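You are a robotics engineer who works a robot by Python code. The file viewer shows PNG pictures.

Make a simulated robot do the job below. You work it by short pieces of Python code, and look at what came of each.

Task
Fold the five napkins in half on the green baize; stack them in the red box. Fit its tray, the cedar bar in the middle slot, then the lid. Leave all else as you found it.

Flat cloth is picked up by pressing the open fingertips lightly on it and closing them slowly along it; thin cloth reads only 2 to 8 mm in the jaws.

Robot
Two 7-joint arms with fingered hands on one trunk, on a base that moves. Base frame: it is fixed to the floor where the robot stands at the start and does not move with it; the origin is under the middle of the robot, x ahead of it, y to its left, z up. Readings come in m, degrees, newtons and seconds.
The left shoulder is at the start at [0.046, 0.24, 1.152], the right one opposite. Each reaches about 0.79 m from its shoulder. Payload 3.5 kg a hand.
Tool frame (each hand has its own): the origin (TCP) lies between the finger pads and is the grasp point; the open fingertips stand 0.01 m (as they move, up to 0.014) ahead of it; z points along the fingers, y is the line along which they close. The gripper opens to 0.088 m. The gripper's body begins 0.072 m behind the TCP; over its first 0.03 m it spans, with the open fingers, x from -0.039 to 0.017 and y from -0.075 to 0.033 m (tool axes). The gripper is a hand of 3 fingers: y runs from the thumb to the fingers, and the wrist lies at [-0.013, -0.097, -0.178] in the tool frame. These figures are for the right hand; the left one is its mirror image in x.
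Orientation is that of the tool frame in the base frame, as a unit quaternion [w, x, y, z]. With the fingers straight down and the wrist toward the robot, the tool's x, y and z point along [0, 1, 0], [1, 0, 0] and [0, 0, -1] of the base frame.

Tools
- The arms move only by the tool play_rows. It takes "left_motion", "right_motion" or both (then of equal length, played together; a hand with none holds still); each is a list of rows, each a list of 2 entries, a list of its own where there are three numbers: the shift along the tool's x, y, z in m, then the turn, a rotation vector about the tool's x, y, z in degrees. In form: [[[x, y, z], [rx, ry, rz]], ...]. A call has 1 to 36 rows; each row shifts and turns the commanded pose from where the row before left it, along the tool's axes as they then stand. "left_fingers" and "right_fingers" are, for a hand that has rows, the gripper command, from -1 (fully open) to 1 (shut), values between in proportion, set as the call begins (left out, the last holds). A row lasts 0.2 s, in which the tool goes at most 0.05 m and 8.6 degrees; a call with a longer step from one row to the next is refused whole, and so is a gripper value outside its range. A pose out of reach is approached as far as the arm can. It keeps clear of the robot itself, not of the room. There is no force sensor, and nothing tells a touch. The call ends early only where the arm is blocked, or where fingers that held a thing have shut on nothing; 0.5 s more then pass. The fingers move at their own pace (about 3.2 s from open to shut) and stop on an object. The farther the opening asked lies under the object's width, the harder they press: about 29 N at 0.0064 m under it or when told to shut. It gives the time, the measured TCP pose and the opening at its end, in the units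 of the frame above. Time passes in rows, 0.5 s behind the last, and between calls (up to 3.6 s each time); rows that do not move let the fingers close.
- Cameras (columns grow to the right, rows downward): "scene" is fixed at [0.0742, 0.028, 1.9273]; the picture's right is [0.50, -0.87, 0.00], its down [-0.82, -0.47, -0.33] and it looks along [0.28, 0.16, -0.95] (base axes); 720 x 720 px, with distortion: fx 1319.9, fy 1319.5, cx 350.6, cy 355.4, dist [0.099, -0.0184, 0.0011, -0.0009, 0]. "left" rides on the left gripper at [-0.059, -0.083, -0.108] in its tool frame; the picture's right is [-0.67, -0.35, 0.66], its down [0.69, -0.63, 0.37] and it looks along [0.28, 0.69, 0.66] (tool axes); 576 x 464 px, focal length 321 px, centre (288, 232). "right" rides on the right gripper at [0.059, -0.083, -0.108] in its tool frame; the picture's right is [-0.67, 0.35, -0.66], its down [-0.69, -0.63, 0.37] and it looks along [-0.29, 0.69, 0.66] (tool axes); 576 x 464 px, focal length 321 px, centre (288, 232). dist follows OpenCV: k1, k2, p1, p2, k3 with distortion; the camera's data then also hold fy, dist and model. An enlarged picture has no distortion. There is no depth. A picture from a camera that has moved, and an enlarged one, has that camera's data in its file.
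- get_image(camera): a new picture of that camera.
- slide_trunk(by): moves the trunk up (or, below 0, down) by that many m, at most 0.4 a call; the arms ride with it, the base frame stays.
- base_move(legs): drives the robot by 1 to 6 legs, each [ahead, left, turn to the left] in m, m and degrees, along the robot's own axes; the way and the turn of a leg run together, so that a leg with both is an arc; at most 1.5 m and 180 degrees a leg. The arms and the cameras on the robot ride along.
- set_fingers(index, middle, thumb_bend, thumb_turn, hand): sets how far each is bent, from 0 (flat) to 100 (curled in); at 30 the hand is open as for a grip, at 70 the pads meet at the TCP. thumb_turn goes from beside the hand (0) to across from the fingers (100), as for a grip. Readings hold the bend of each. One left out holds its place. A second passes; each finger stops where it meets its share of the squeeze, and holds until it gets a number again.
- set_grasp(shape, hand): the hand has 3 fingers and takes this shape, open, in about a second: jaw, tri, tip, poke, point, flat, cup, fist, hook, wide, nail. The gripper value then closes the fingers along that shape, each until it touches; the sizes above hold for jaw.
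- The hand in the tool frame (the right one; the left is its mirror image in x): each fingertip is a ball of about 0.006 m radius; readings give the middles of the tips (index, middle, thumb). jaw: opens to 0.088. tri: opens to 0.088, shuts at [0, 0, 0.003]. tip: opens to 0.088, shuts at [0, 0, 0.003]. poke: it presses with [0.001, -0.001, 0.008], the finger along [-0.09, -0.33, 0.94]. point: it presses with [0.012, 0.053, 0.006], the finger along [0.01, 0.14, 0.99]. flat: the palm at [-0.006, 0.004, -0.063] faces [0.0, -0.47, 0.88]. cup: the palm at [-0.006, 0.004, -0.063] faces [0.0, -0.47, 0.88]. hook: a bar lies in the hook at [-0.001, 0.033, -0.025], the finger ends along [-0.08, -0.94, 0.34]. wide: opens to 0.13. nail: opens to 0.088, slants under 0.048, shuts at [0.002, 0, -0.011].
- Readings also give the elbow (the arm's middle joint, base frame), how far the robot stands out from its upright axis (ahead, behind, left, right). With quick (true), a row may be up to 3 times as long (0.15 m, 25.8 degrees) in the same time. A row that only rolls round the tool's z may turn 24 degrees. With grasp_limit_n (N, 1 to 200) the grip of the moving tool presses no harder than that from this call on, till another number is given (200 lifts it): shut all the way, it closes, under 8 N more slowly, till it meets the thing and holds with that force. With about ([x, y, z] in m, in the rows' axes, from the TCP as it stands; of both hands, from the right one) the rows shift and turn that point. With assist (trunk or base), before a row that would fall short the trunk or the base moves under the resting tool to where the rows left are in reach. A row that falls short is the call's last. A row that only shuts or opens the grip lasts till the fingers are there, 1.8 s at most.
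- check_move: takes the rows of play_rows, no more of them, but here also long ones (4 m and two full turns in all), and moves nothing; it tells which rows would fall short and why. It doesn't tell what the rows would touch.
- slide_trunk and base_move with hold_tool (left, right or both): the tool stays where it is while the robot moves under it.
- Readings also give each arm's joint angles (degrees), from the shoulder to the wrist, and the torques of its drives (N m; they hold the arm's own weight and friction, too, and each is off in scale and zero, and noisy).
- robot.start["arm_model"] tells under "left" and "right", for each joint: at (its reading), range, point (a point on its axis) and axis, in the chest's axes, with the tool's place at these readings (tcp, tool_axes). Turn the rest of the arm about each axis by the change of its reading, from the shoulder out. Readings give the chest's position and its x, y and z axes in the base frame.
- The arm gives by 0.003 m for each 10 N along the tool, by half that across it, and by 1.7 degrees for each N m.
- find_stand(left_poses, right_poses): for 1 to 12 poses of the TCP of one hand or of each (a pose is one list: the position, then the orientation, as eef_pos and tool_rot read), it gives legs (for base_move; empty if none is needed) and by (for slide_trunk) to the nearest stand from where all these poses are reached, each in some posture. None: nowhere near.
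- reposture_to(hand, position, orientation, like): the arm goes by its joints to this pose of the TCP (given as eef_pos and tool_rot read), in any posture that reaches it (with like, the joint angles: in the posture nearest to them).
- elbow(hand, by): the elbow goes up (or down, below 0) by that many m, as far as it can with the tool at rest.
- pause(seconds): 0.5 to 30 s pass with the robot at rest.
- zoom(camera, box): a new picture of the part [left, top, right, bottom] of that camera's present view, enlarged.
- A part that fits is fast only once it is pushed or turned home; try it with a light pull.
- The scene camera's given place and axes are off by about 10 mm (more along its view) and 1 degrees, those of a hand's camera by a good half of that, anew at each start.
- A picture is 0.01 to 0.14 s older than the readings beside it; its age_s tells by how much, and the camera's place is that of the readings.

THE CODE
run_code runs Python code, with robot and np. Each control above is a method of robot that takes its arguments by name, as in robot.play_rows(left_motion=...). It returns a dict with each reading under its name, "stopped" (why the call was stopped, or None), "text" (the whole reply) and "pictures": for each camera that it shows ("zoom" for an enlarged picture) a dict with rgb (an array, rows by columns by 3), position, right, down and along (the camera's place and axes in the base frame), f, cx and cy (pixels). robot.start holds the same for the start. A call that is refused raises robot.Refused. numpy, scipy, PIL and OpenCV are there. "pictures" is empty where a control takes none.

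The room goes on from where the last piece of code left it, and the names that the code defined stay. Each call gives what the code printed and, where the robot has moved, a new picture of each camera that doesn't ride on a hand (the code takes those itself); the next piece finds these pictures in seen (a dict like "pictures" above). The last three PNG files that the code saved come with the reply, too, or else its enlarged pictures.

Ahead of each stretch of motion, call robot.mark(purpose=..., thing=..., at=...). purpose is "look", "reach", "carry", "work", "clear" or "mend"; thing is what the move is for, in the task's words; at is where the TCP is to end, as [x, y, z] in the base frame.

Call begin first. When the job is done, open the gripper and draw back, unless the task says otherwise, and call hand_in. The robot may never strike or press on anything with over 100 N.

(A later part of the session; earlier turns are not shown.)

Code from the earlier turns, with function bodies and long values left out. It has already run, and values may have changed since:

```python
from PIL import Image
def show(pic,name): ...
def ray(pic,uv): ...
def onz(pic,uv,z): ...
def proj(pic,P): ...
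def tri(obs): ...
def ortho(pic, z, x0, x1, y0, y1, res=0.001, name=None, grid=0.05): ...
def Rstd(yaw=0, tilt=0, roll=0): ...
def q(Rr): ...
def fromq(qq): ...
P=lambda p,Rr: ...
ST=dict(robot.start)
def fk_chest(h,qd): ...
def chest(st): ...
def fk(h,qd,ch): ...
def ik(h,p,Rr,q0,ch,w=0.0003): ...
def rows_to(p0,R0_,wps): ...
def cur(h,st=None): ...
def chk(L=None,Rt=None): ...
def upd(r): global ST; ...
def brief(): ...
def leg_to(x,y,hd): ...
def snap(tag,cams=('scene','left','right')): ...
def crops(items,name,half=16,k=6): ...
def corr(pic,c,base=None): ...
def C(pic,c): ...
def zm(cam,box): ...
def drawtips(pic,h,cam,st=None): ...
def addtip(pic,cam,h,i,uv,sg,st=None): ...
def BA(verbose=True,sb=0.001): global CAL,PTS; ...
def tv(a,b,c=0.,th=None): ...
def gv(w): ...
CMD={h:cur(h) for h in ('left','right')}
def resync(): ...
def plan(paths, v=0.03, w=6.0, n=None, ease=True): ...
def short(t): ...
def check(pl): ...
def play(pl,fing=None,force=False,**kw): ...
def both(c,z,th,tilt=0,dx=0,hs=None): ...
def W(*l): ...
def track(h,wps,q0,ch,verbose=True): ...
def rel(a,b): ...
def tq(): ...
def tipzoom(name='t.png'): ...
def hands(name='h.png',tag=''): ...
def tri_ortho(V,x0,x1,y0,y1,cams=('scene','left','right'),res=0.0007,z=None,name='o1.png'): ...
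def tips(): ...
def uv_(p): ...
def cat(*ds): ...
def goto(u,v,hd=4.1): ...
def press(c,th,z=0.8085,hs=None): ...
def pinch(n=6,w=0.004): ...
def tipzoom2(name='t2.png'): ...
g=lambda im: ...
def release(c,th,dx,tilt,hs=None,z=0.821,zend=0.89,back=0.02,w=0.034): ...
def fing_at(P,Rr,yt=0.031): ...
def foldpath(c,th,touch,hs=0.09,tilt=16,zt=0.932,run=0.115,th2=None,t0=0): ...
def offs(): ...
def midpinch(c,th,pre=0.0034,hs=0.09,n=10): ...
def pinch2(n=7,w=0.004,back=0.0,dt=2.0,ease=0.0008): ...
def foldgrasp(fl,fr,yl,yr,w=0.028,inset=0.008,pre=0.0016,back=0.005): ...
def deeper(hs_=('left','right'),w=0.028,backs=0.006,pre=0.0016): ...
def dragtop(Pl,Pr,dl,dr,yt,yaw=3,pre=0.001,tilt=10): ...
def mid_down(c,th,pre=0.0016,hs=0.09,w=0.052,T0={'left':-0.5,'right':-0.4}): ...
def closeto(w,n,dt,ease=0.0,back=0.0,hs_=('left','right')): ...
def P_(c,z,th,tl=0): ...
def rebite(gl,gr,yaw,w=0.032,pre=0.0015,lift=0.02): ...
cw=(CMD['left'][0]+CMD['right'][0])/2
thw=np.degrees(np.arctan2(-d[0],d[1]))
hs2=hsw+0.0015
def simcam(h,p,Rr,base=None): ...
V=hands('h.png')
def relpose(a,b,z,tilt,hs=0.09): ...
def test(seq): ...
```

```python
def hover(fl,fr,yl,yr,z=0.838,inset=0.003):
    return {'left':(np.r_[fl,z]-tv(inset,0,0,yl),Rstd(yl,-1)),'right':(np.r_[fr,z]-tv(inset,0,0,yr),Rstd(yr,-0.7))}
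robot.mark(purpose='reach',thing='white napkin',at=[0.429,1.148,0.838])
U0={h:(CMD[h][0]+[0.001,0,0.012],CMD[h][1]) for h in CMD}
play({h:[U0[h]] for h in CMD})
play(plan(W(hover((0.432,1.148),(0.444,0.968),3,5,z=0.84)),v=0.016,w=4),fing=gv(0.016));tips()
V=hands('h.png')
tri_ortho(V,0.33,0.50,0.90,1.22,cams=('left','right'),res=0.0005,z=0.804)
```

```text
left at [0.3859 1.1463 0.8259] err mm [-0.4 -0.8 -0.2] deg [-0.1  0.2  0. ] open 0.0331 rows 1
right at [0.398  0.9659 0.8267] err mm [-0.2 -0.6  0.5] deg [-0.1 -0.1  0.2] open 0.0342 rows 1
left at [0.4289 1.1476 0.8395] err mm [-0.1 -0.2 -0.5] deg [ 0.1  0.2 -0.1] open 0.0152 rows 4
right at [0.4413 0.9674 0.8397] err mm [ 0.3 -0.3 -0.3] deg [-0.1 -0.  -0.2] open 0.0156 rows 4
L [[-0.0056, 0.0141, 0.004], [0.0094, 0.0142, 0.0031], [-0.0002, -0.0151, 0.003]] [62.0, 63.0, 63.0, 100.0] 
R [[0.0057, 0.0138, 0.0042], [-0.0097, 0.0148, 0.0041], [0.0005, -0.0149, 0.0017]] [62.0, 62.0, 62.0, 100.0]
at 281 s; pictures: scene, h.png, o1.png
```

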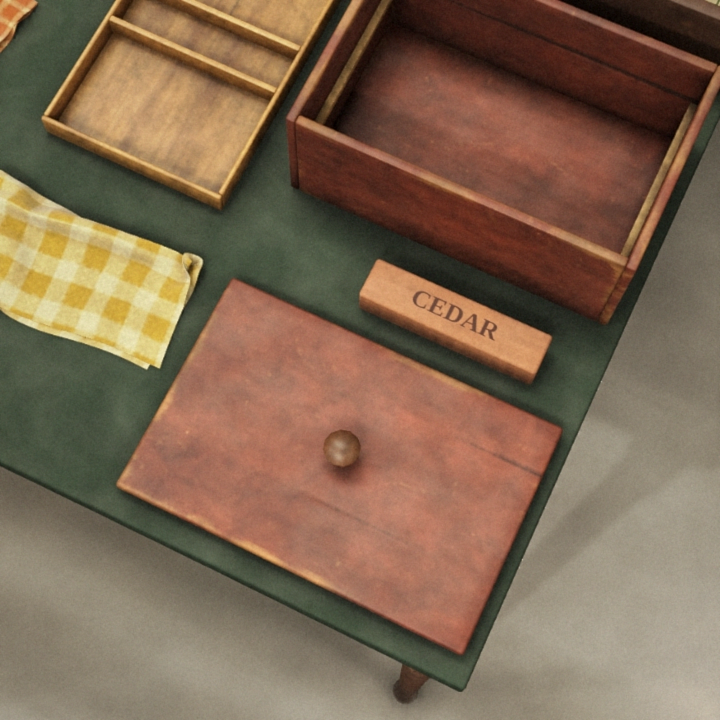

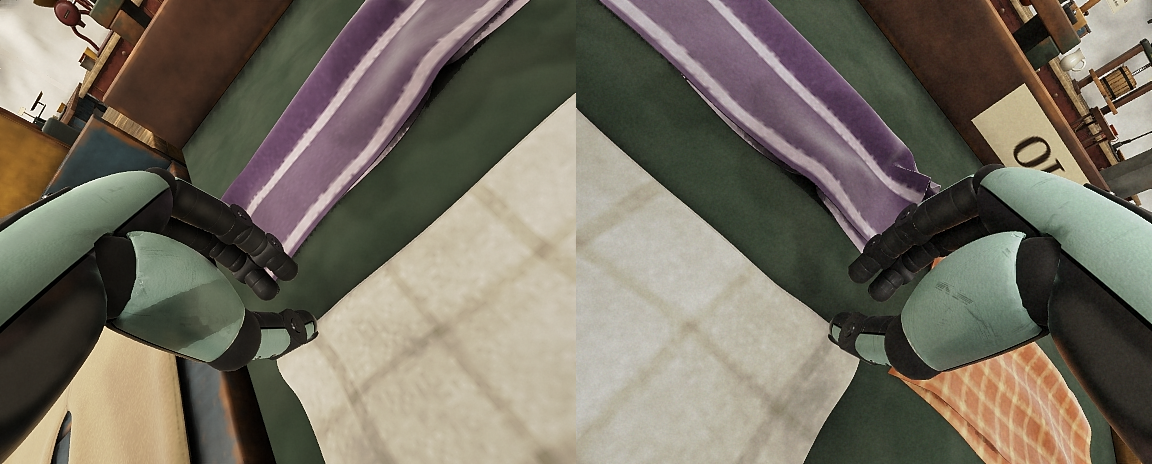

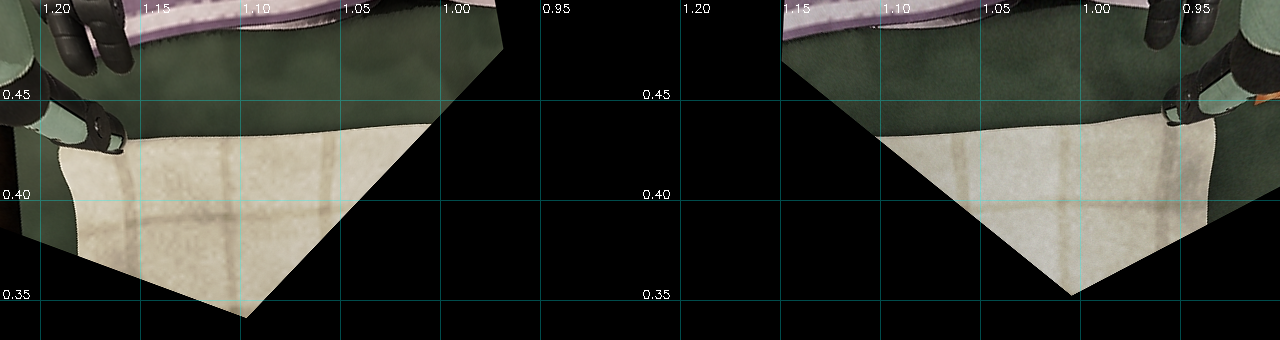

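```python
def foldgrasp2(fl,fr,yl,yr,inset=0.003,pre=0.0016,back=0.007):
    o=offs()
    G={'left':(np.r_[fl,0.811-pre]-tv(inset,0,0,yl)-o['left'],Rstd(yl,-1)),'right':(np.r_[fr,0.811-pre]-tv(inset,0,0,yr)-o['right'],Rstd(yr,-0.7))}
    U={h:(G[h][0]+[0,0,0.016],G[h][1]) for h in G}
    play(plan(W(U,G),v=0.012,w=4));tq()
    tipzoom2('t0.png')
    pinch2(n=6,back=back);tipzoom2()
robot.mark(purpose='reach',thing='white napkin',at=[0.424,1.148,0.811])
foldgrasp2((0.427,1.148),(0.441,0.968),3,5)
```

```text
left at [0.4223 1.1477 0.8113] err mm [-1.8 -0.4  1.4] deg [ 0.1  0.2 -0.1] open 0.0156 rows 3
right at [0.4371 0.9678 0.8114] err mm [-0.6 -0.3  1.7] deg [-0.  -0.1 -0.2] open 0.0156 rows 3
tq L [9.28, 2.4, 2.97, 2.0, 0.12, -0.05, 0.02] R [11.32, 3.44, 3.24, -1.32, 0.0, 0.02, 0.05]
STOPPED stopped in row 6 (right hand): the held thing left the tool; the commanded pose is now the measured one
left at [0.4172 1.1476 0.8112] err mm [ 0.1 -0.1  0.5] deg [-0.1  0.2 -0.1] open 0.0004 rows 6
right at [0.4318 0.9675 0.8121] err mm [1.1 0.  1.6] deg [ 0.3 -0.1 -0.2] open 0.0046 rows 6
stopped in row 6 (right hand): the held thing left the tool; the commanded pose is now the measured one
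L [[-0.0052, 0.0057, 0.0034], [0.0092, 0.0058, 0.0031], [0.0012, -0.0051, 0.0021]] [70.0, 70.0, 71.0, 100.0] 
R [[0.0053, 0.0065, 0.0035], [-0.0093, 0.0082, 0.0031], [-0.0008, -0.0102, 0.0026]] [69.0, 68.0, 68.0, 100.0]
at 285 s; pictures: scene, t0.png, t2.png
```

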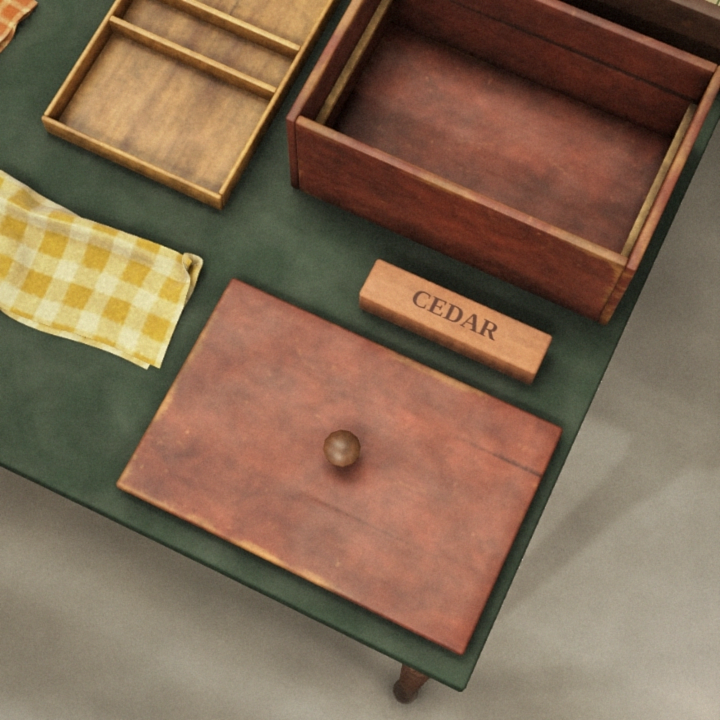

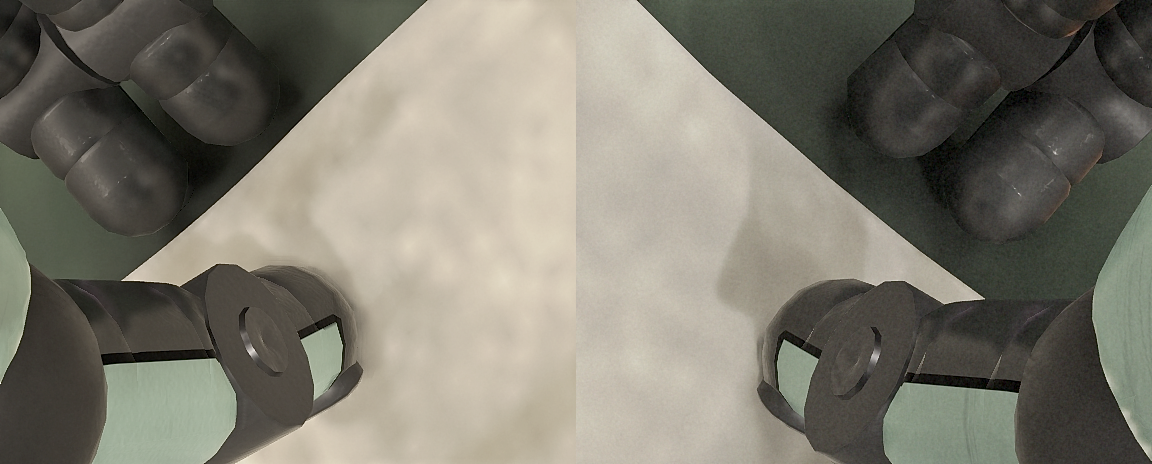

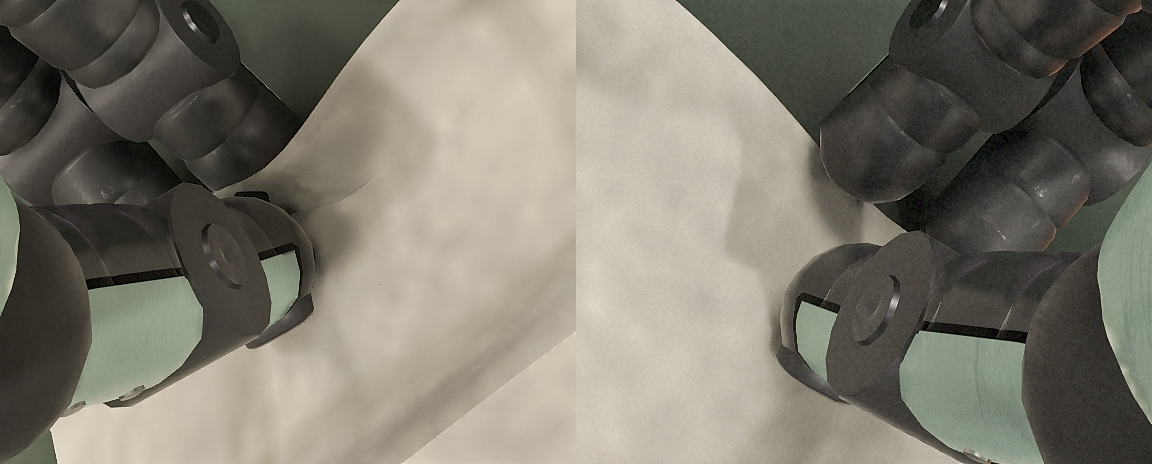

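```python
robot.mark(purpose='mend',thing='white napkin',at=[0.425,0.967,0.811])
h='right';p0=CMD[h][0].copy()
seq=[(np.r_[p0[:2]-tv(0.007*s,0,0,5)[:2],z],Rstd(5,t)) for s,z,t in [(0,0.8108,-4),(0.2,0.8108,-5),(0.5,0.8108,-5),(0.85,0.8108,-5),(1,0.8105,-4)]]
play({h:seq},fing=gv(0.019));tips();tq();tipzoom2();V=hands()
```

```text
right at [0.4245 0.967  0.8127] err mm [-0.3  0.1  2.2] deg [ 0.  -0.4 -0.1] open 0.0205 rows 5
L [[-0.0052, 0.0057, 0.0034], [0.0092, 0.0058, 0.0031], [0.0012, -0.0051, 0.0021]] [70.0, 70.0, 71.0, 100.0] 
R [[0.0045, 0.0154, 0.0032], [-0.0089, 0.0153, 0.0034], [0.0005, -0.0169, 0.0022]] [61.0, 62.0, 60.0, 100.0]
tq L [9.67, 2.56, 3.67, 2.74, 0.04, -0.01, 0.06] R [9.53, 2.86, 2.35, -0.17, 0.33, -0.07, 0.05]
at 286 s; pictures: scene, t2.png, h.png
```

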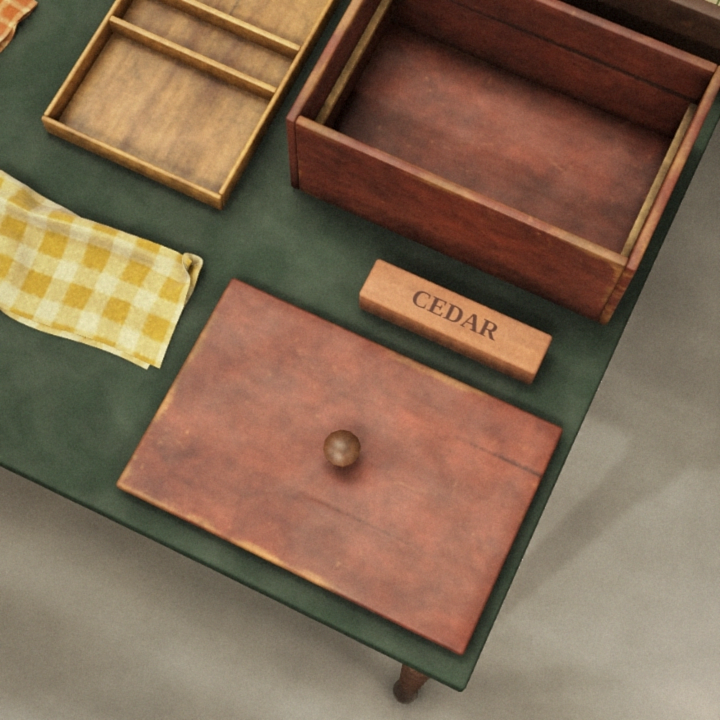

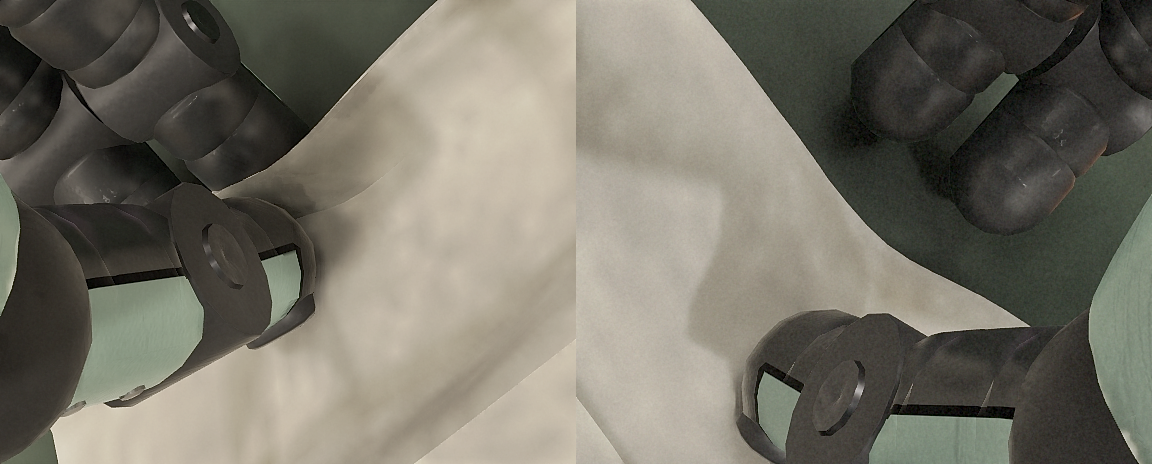

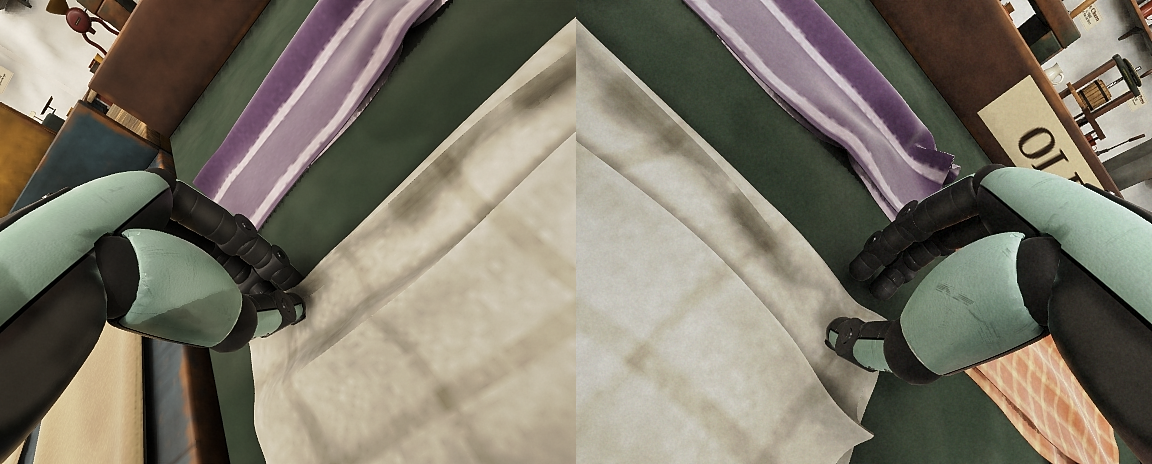

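```python
robot.mark(purpose='reach',thing='white napkin',at=[0.418,0.966,0.811])
h='right';p0=CMD[h][0].copy()
seq=[(np.r_[p0[:2]-tv(0.007*s,0,0,5)[:2],z],Rstd(5,t)) for s,z,t in [(0,0.8100,-1),(0.25,0.8100,-0.5),(0.55,0.8101,0),(0.85,0.8103,0.5),(1,0.8105,1),(1,0.8105,1)]]
try: play({h:seq},fing=gv(0.004))
except RuntimeError as e: print(e)
tips();tq();tipzoom2();V=hands()
```

```text
right at [0.4179 0.9661 0.811 ] err mm [ 0.  -0.2  0.5] deg [ 0.1 -0.5 -0.1] open 0.0011 rows 6
L [[-0.0052, 0.0057, 0.0034], [0.0092, 0.0057, 0.0027], [0.0012, -0.0051, 0.0021]] [70.0, 70.0, 71.0, 100.0] 
R [[0.0046, 0.0052, 0.0031], [-0.0093, 0.0043, 0.0032], [-0.0008, -0.0057, 0.0008]] [70.0, 71.0, 69.0, 100.0]
tq L [9.32, 2.67, 3.64, 3.17, -0.06, 0.05, 0.08] R [12.06, 4.35, 3.16, -0.78, -0.03, 0.1, 0.03]
at 288 s; pictures: scene, t2.png, h.png
```

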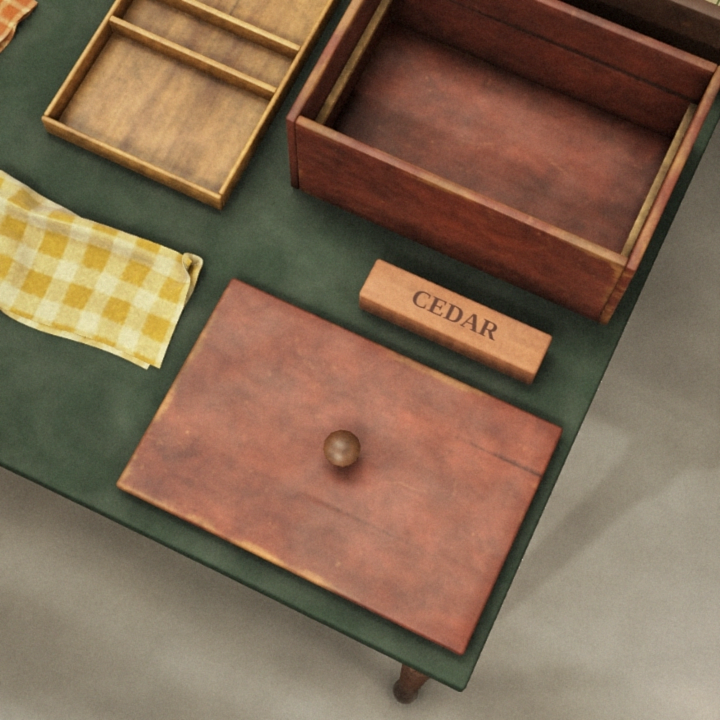

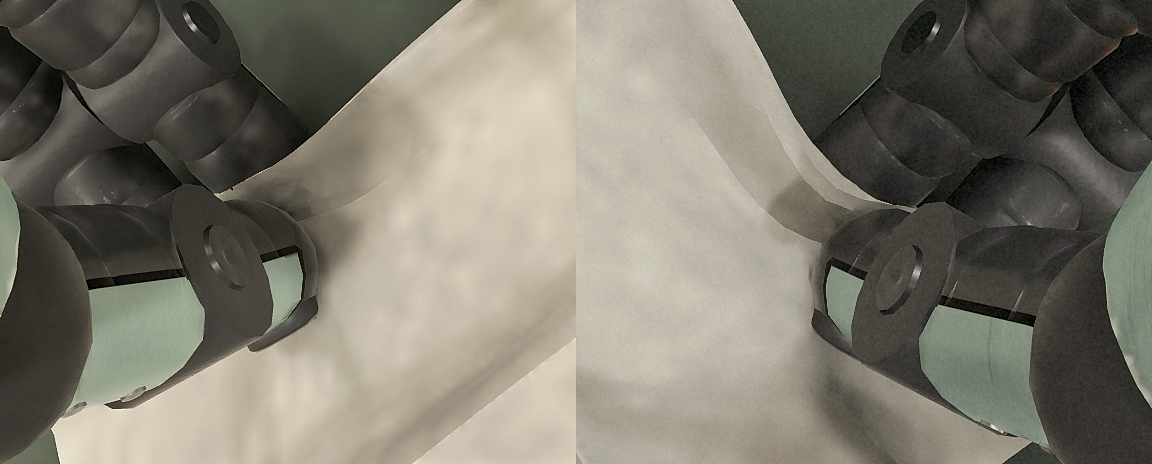

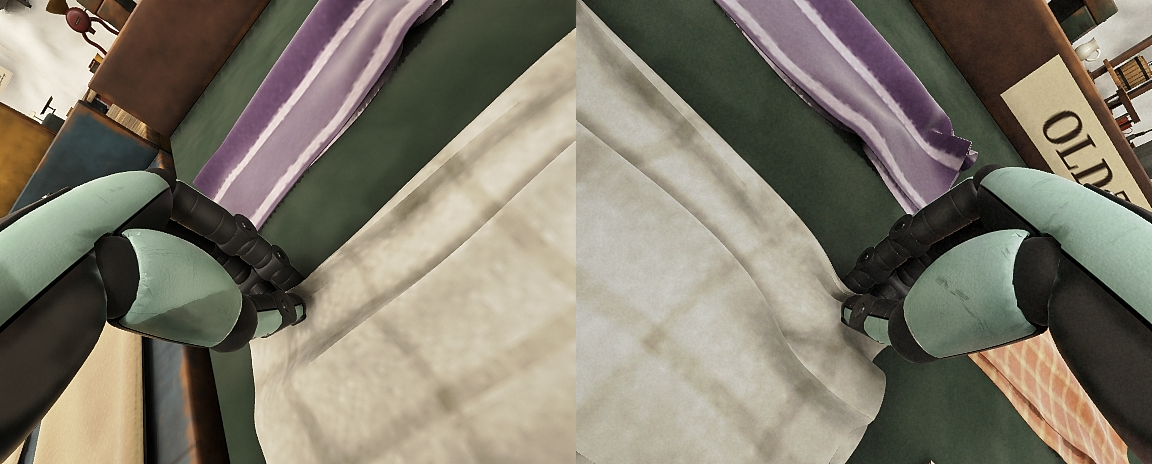

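```python
def grip_frame():
    c=(CMD['left'][0]+CMD['right'][0])/2;d=CMD['left'][0]-CMD['right'][0]
    return c,np.linalg.norm(d[:2])/2,np.degrees(np.arctan2(-d[0],d[1]))
c,hsg,thg=grip_frame();print(c,hsg,thg)
bh=ST['robot x, y, heading'][2]
carry=relpose(0.585,0.02,1.085,0,hsg+0.001)
cc=(carry['left'][0]+carry['right'][0])/2
path=W(both(c,0.835,thg,0,-0.004,hsg),both(c,0.90,(thg+bh)/2,2,-0.02,hsg+0.0005),both(c*0.75+cc*0.25,0.98,bh,1,0,hsg+0.001),carry)
pl=plan(path,v=0.024,w=4);print(check(pl),len(pl['left']))
robot.mark(purpose='carry',thing='white napkin',at=[float(x) for x in carry['left'][0]])
play(pl);tips();print(ST['left_joint angles'],ST['right_joint angles'],ST['left_elbow'],ST['right_elbow'],ST['stands out'])
V=hands();tipzoom2()
```

```text
[0.4175 1.0569 0.8109] 0.09066067861392278 0.20642872745323157
every row is in reach 16
left at [0.4991 1.1129 1.085 ] err mm [ 0.2 -0.2  0. ] deg [ 0.1 -0.1  0. ] open 0.0 rows 16
right at [0.5104 0.9292 1.0849] err mm [-0.7 -1.  -0.1] deg [-0. -0.  0.] open 0.0 rows 16
L [[-0.005, 0.0056, 0.0022], [0.0092, 0.0057, 0.0027], [0.0, -0.0052, 0.0016]] [70.0, 70.0, 70.0, 100.0] 
R [[0.0048, 0.0035, 0.0038], [-0.0096, 0.0027, 0.0031], [-0.0011, -0.0076, 0.0014]] [70.0, 71.0, 69.0, 100.0]
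[73.1, 28.3, -22.5, 94.4, 87.2, -140.5, 96.2] [135.5, 44.0, -120.8, 92.2, -100.4, 56.0, -120.3] [0.255, 1.284, 1.078] [0.241, 0.699, 1.365] [0.63, 0.24, 0.37, 0.35]
at 292 s; pictures: scene, h.png, t2.png
```

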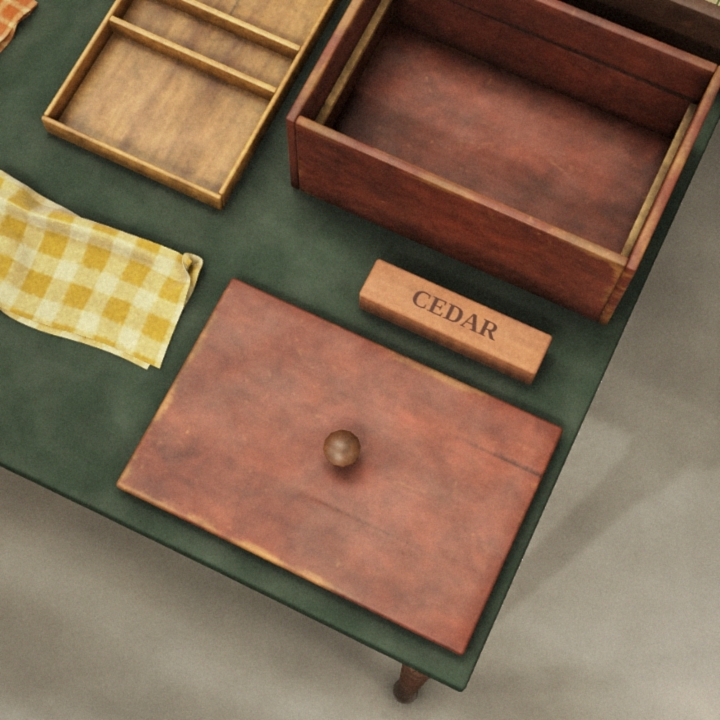

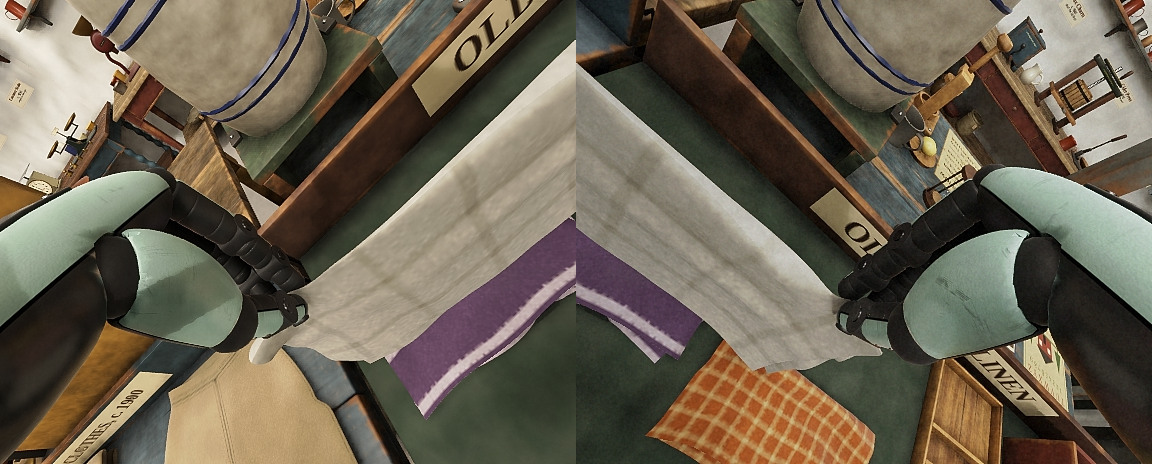

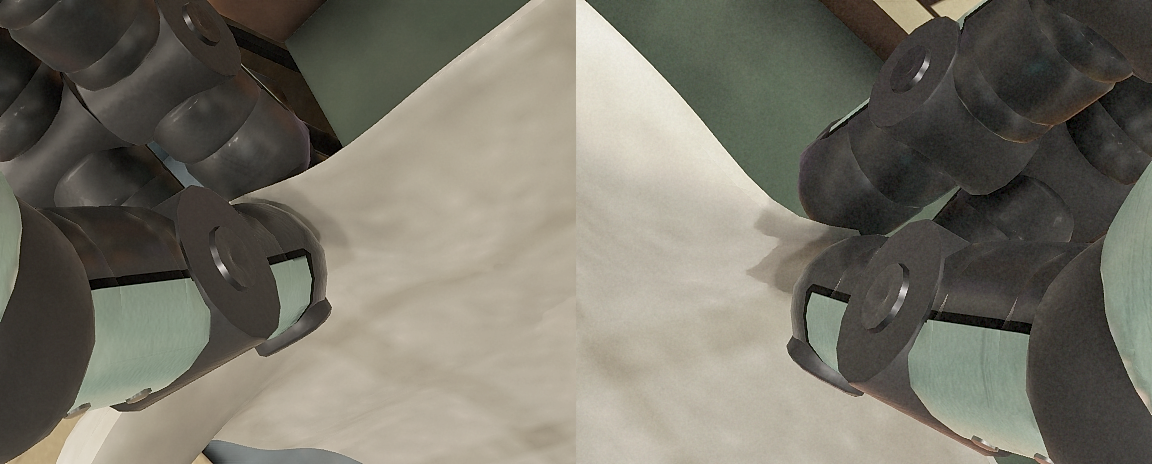

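```python
Sx=C(seen['scene'],'S')
z1=zm('scene',[360,630,480,720]);show(z1,'z1.png')
for uv in [(408,688),(408,702),(394,690),(420,694)]:
    print(uv,uv_(onz(Sx,uv,0.0)).round(3),uv_(onz(Sx,uv,0.03)).round(3))
print('table corner',uv_(onz(Sx,(463,689),0.80)).round(3))
z2=zm('scene',[270,0,720,340]);show(z2,'z2.png');print(z2['rgb'].shape)
```

```text
(408, 688) [0.286 0.022] [0.282 0.022]
(408, 702) [0.268 0.014] [0.265 0.015]
(394, 690) [0.274 0.039] [0.271 0.039]
(420, 694) [0.286 0.004] [0.282 0.004]
table corner [ 0.219 -0.016]
(720, 720, 3)
at 293 s; pictures: z1.png, z2.png
```

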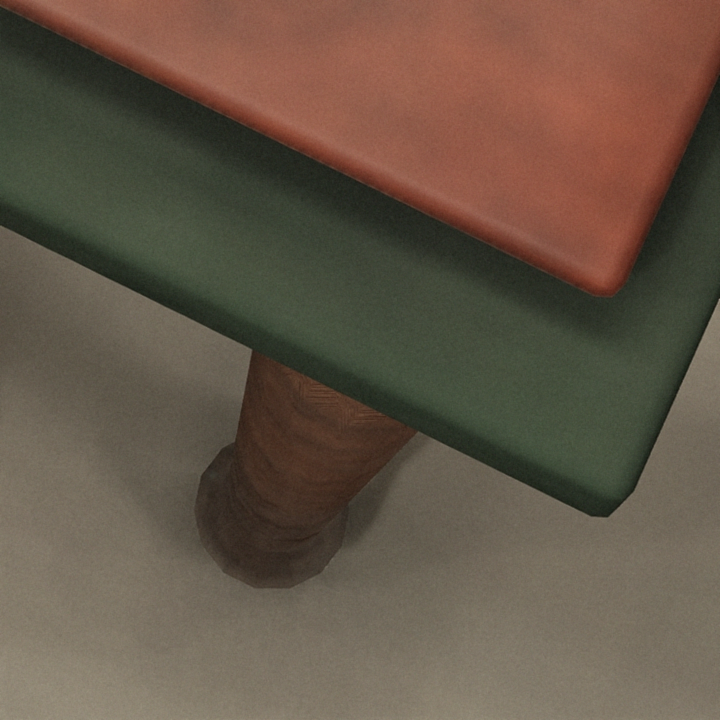

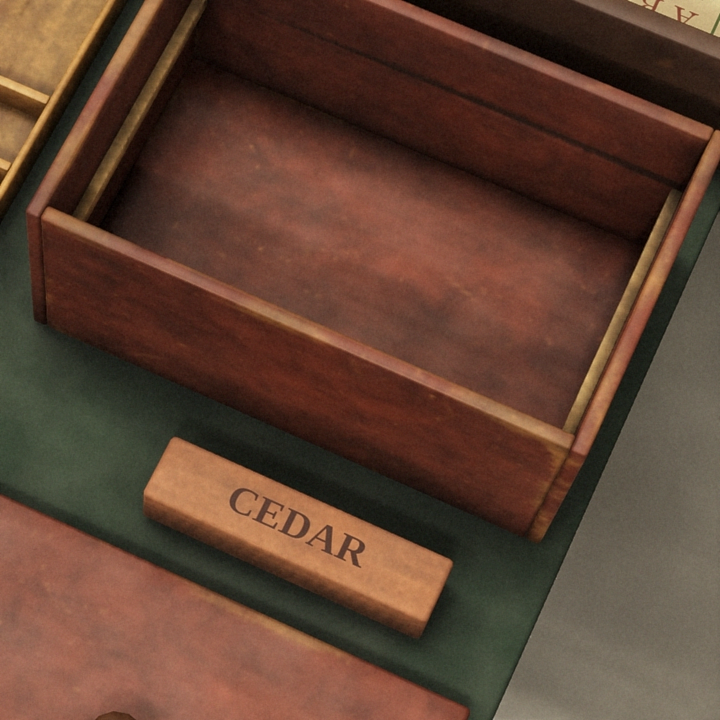

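```python
robot.mark(purpose='carry',thing='white napkin',at=[float(x) for x in tv(0.585,0.248,1.085)])
r=goto(0.0,0.138);print(r['text'][:300]);print(uv_(cur('left')[0]),uv_(cur('right')[0]),cur('left')[0][2]);tips()
V=snap('box1');Image.fromarray(np.hstack([V['left']['rgb'],V['right']['rgb']])).save('h.png');VB1=V
```

```text
base [-0.0128, 0.1353, 4.1] [-0.0031  0.1359]
clock: 297.2
left_eef_pos: [0.5653, 0.2889, 1.0848]
left_tool_rot: [0.0, 0.681, 0.732, 0.0]
left_opening: 0.0
left_shape: jaw
left_bend: [70.0, 70.0, 70.0, 100.0]
left_fingertips: [[-0.005, 0.0056, 0.0022], [0.0092, 0.0057, 0.0027], [0.0, -0.0052, 0.0016]]
left_joint angles: [73.1, 28.4, -22.5, 94.5
[0.5845 0.2477] [0.584  0.0636] 1.0848
L [[-0.005, 0.0056, 0.0022], [0.0092, 0.0057, 0.0027], [0.0, -0.0052, 0.0016]] [70.0, 70.0, 70.0, 100.0] 
R [[0.0048, 0.0035, 0.0038], [-0.0096, 0.0027, 0.0031], [-0.0011, -0.0076, 0.0014]] [70.0, 71.0, 69.0, 100.0]
at 297 s; pictures: scene, h.png
```

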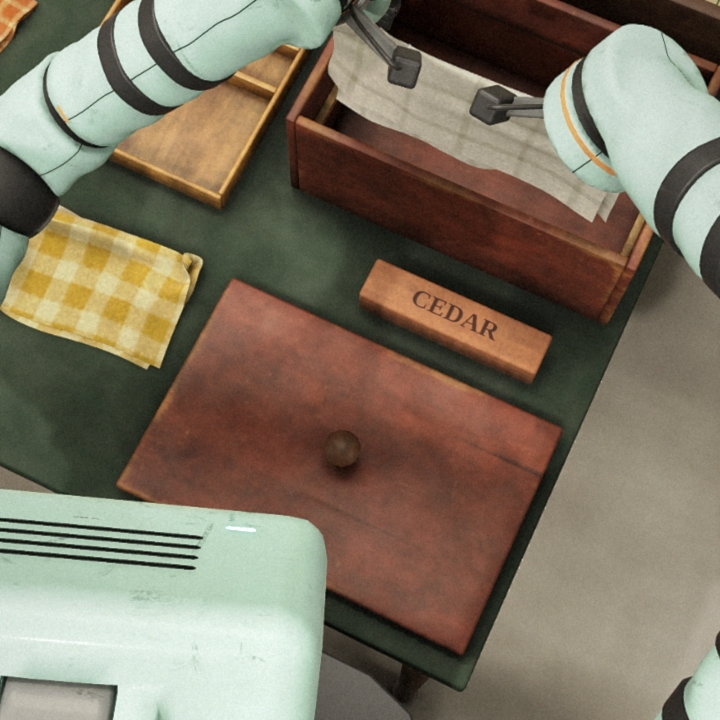

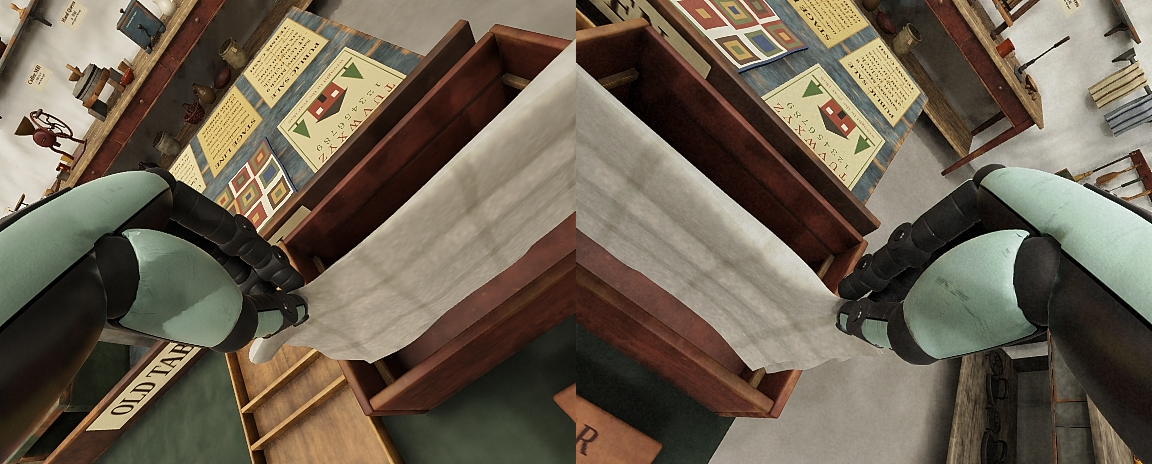

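```python
def zpanel(items,name,half=40,gam=0.7):
    Z=[];T=[]
    for cam,(u,v) in items:
        W_,H_=(720,720) if cam=='scene' else (576,464)
        hx=half;hy=half*H_/W_
        u=min(max(u,hx),W_-hx);v=min(max(v,hy),H_-hy)
        z=zm(cam,[u-hx,v-hy,u+hx,v+hy]);Z.append(C(z,cam))
        t=np.zeros((464 if all(c!='scene' for c,_ in items) else 720,z['rgb'].shape[1],3),np.uint8);im=np.clip(255*(z['rgb']/255.)**gam,0,255).astype(np.uint8);t[:im.shape[0]]=im
        T.append(t)
    n=2
    while len(T)%n: T.append(np.zeros_like(T[0]))
    Image.fromarray(np.vstack([np.hstack(T[i:i+n]) for i in range(0,len(T),n)])).save(name)
    return Z
ZB=zpanel([('left',(500,45)),('right',(280,255)),('left',(298,255)),('right',(60,45))],'z1.png',half=48)
ZB2=zpanel([('left',(385,390)),('right',(185,390))],'z2.png',half=48)
```

```text
at 298 s; pictures: z1.png, z2.png
```

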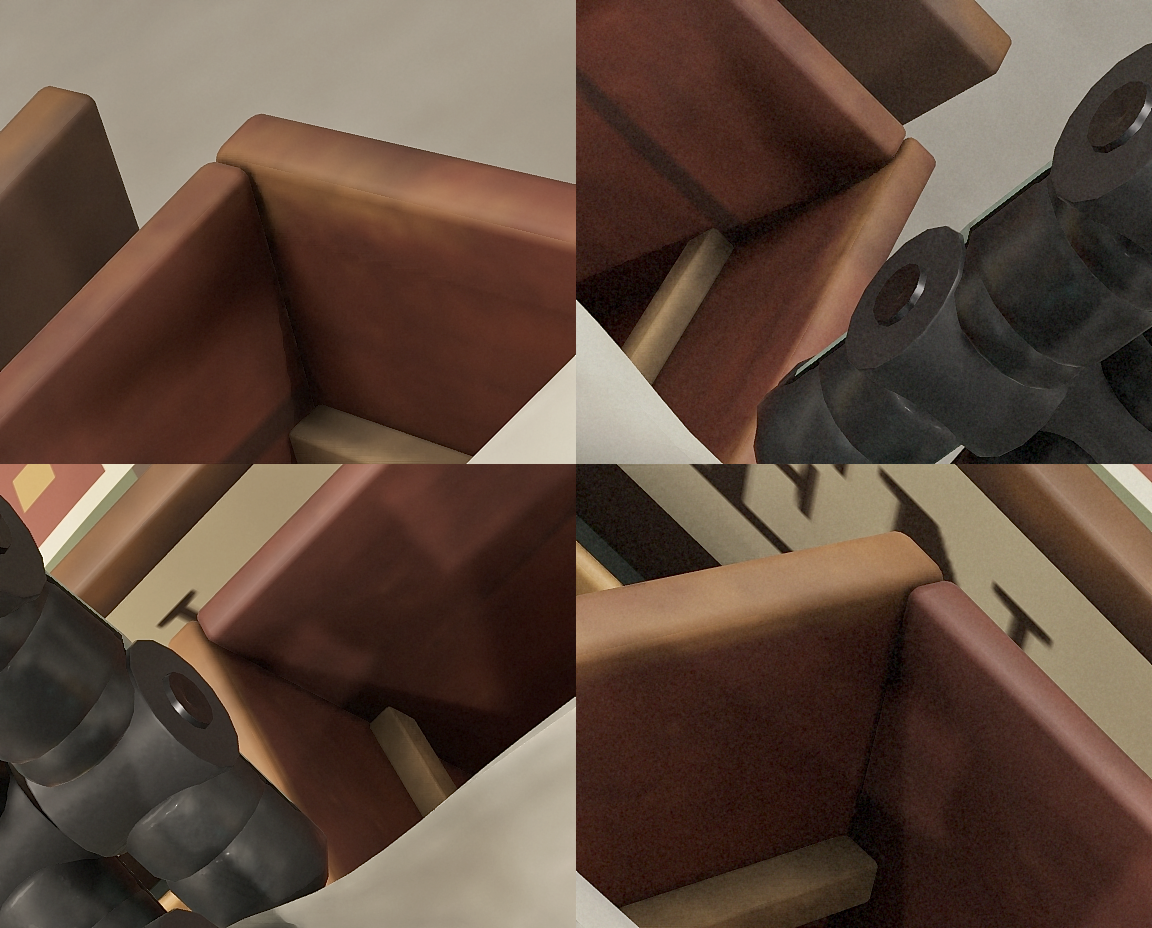

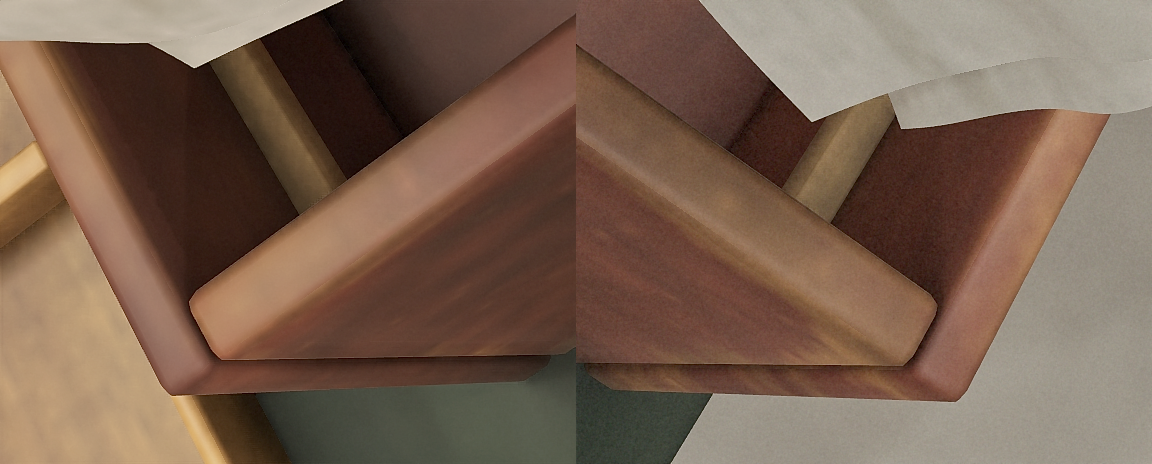

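```python
def T(obs):
    x,e=tri(obs);print('u,v,z',np.r_[uv_(x),x[2]].round(4),e);return x
FRn=T([(ZB[0],(217,162)),(ZB[1],(329,138))]);FLn=T([(ZB[2],(197,157)),(ZB[3],(366,117))])
T([(ZB[0],(296,426)),(ZB[1],(138,229))]);T([(ZB[0],(322,406)),(ZB[1],(157,246))])
T([(ZB[2],(388,243)),(ZB[3],(298,396))]);T([(ZB[2],(371,260)),(ZB[3],(272,372))])
zt=(FRn[2]+FLn[2])/2+0.001
for n,pic,uv in [('NL inner',ZB2[0],(190,298)),('NL notch',ZB2[0],(218,358)),('NL outer',ZB2[0],(168,393)),('NR inner',ZB2[1],(361,300)),('NR notch',ZB2[1],(332,365)),('NR outer',ZB2[1],(386,400)),('FR inner',ZB[0],(250,172)),('FL inner',ZB[3],(333,130)),('FR outer',ZB[0],(258,114)),('FL outer',ZB[3],(324,67))]:
    print(n,uv_(onz(pic,uv,zt)).round(4))
Sx=C(VB1['scene'],'S')
print('hem R',T([(ZB2[1],(236,121)),(Sx,(590,221))]),T([(ZB2[1],(326,128)),(Sx,(605,221))]))
```

```text
u,v,z [0.7722 0.0064 0.926 ] [0.0004, 0.0004]
u,v,z [0.769  0.3074 0.9303] [0.0001, 0.0001]
u,v,z [0.7589 0.0154 0.8793] [0.0006, 0.0006]
u,v,z [0.7628 0.0079 0.8742] [0.0002, 0.0002]
u,v,z [0.7592 0.3002 0.8801] [0.0002, 0.0002]
u,v,z [0.7608 0.3064 0.8781] [0.0002, 0.0002]
NL inner [0.5717 0.306 ]
NL notch [0.5641 0.3065]
NL outer [0.5641 0.3153]
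NR inner [0.5708 0.0098]
NR notch [0.5629 0.009 ]
NR outer [ 0.5631 -0.    ]
FR inner [0.7626 0.0086]
FL inner [0.763  0.3075]
FR outer [ 0.7705 -0.0004]
FL outer [0.7716 0.3172]
u,v,z [0.5702 0.0478 0.9636] [0.0007, 0.0007]
u,v,z [0.576  0.0373 0.9617] [0.001, 0.001]
hem R [0.5653 0.0885 0.9636] [0.5718 0.0784 0.9617]
at 298 s; pictures: none, as the robot has not moved
```

```python
hsb=np.linalg.norm((cur('left')[0]-cur('right')[0])[:2])/2;print(hsb)
def B(u,z,tilt,v=0.158,hs=None): return both(tv(u,v),z,4.1,tilt,0,hs or hsb)
robot.mark(purpose='carry',thing='white napkin',at=[float(x) for x in tv(0.606,0.25,0.99)])
play(plan(W(B(0.606,1.07,0)),v=0.012))
r=upd(robot.slide_trunk(by=-0.08));resync()
print(ST['chest position'],ST['chest axes'],ST['trunk travel left (down, up)'],ST['robot x, y, heading'],ST['stands out'])
print(uv_(cur('left')[0]),uv_(cur('right')[0]),cur('left')[0][2],cur('right')[0][2],ST['left_joint angles'],ST['right_joint angles'],ST['left_elbow'],ST['right_elbow'])
V=hands()
laybox=lambda z0,tl=12:W(B(0.599,z0+0.14,1),B(0.606,z0+0.122,2),B(0.646,z0+0.079,6),B(0.682,z0+0.042,10),B(0.703,z0+0.02,tl))
print(check(plan(laybox(0.809),v=0.018,w=4)))
```

```text
0.09206924024884748
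left at [0.5869 0.2917 1.0704] err mm [ 0.3 -1.1  0.4] deg [0.2 0.  0. ] open 0.0 rows 3
right at [0.5994 0.108  1.0701] err mm [-0.3 -1.1  0.1] deg [-0.   0.2 -0.1] open 0.0 rows 3
[0.0362, 0.1368, 1.0676] [[0.967, 0.069, -0.2451], [-0.0713, 0.9975, -0.0003], [0.2445, 0.0178, 0.9695]] [-0.151, 0.304] [-0.0127, 0.1353, 4.1] [0.65, 0.24, 0.43, 0.38]
[0.6048 0.2494] [0.6046 0.0646] 0.9922 0.992 [88.1, 47.4, -43.6, 99.2, 94.4, -119.9, 99.5] [135.5, 49.6, -110.7, 96.0, -112.4, 66.5, -120.4] [0.343, 0.519, 1.057] [0.355, -0.15, 1.251]
every row is in reach
at 301 s; pictures: scene, h.png
```

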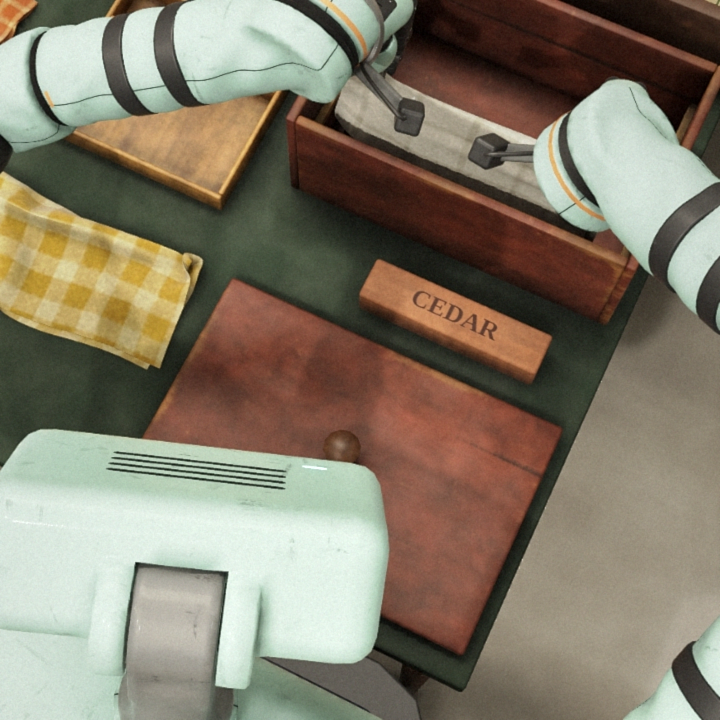

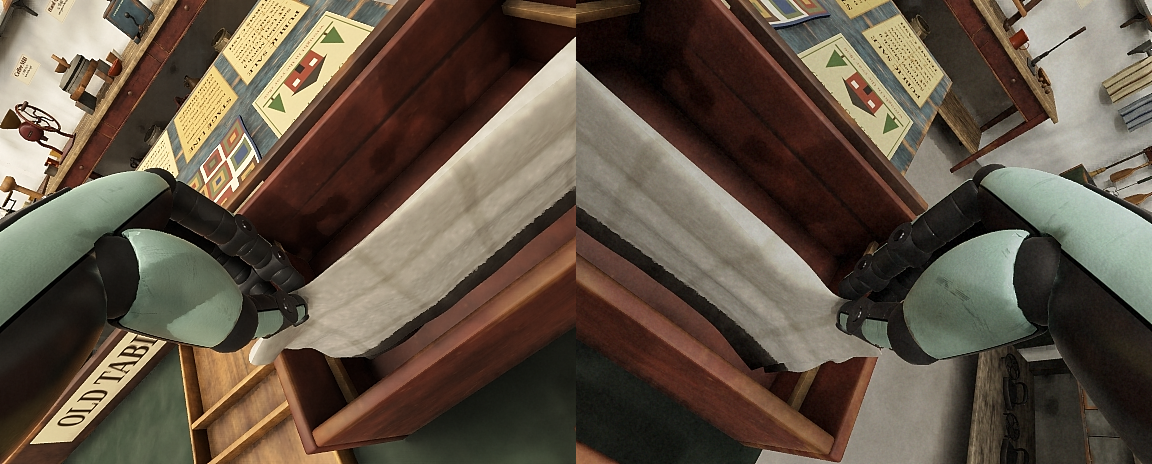

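```python
def onu(pic,uv,u):
    d=ray(pic,uv)[0];p=np.array(pic['position']);n=tv(1,0)
    x=p+d*(u-p@n)/(d@n);return np.r_[uv_(x),x[2]]
Z2=C(z2,'S')
for uv in [(207,62),(400,143),(635,240)]: print(onu(Z2,uv,0.763).round(4))
print('rim',onu(Z2,(711,143),0.763).round(4))
Zf=zpanel([('left',(450,110)),('right',(130,140))],'z1.png',half=100,gam=0.5)
```

```text
[0.763  0.2977 0.8091]
[0.763  0.1702 0.8088]
[0.763  0.0199 0.81  ]
rim [0.763  0.0055 0.9273]
at 302 s; pictures: z1.png
```

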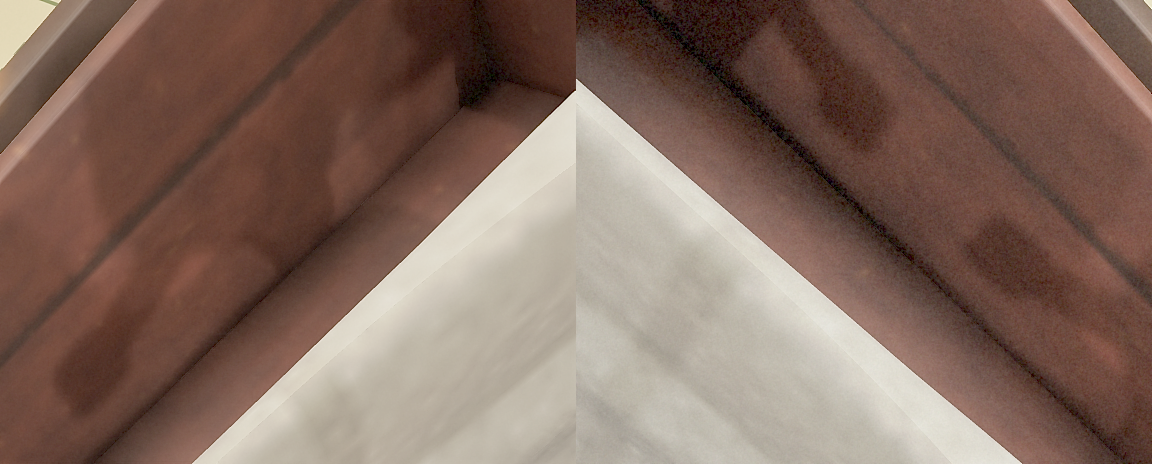

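```python
print(ST['clock'],uv_(cur('left')[0]),cur('left')[0][2])
robot.mark(purpose='carry',thing='white napkin',at=[float(x) for x in tv(0.703,0.25,0.829)])
play(plan(laybox(0.809),v=0.018,w=4));tips();tq()
V=hands()
```

```text
300.6 [0.6048 0.2494] 0.9922
left at [0.6839 0.2978 0.8266] err mm [ 0.6 -1.9 -2.4] deg [-0.1  0.3 -0.3] open 0.0 rows 14
right at [0.6976 0.1159 0.8264] err mm [ 1.1 -0.1 -2.6] deg [ 0.2  0.1 -0.2] open 0.0 rows 14
L [[-0.005, 0.0056, 0.0022], [0.0092, 0.0057, 0.0027], [0.0, -0.0052, 0.0016]] [70.0, 70.0, 70.0, 100.0] 
R [[0.0048, 0.0035, 0.0038], [-0.0096, 0.0027, 0.0031], [-0.0011, -0.0076, 0.0014]] [70.0, 71.0, 69.0, 100.0]
tq L [17.96, 4.28, 4.48, 2.43, -0.1, 0.2, 0.09] R [17.26, 4.62, 3.82, -3.07, -0.22, -0.05, 0.05]
at 306 s; pictures: scene, h.png
```

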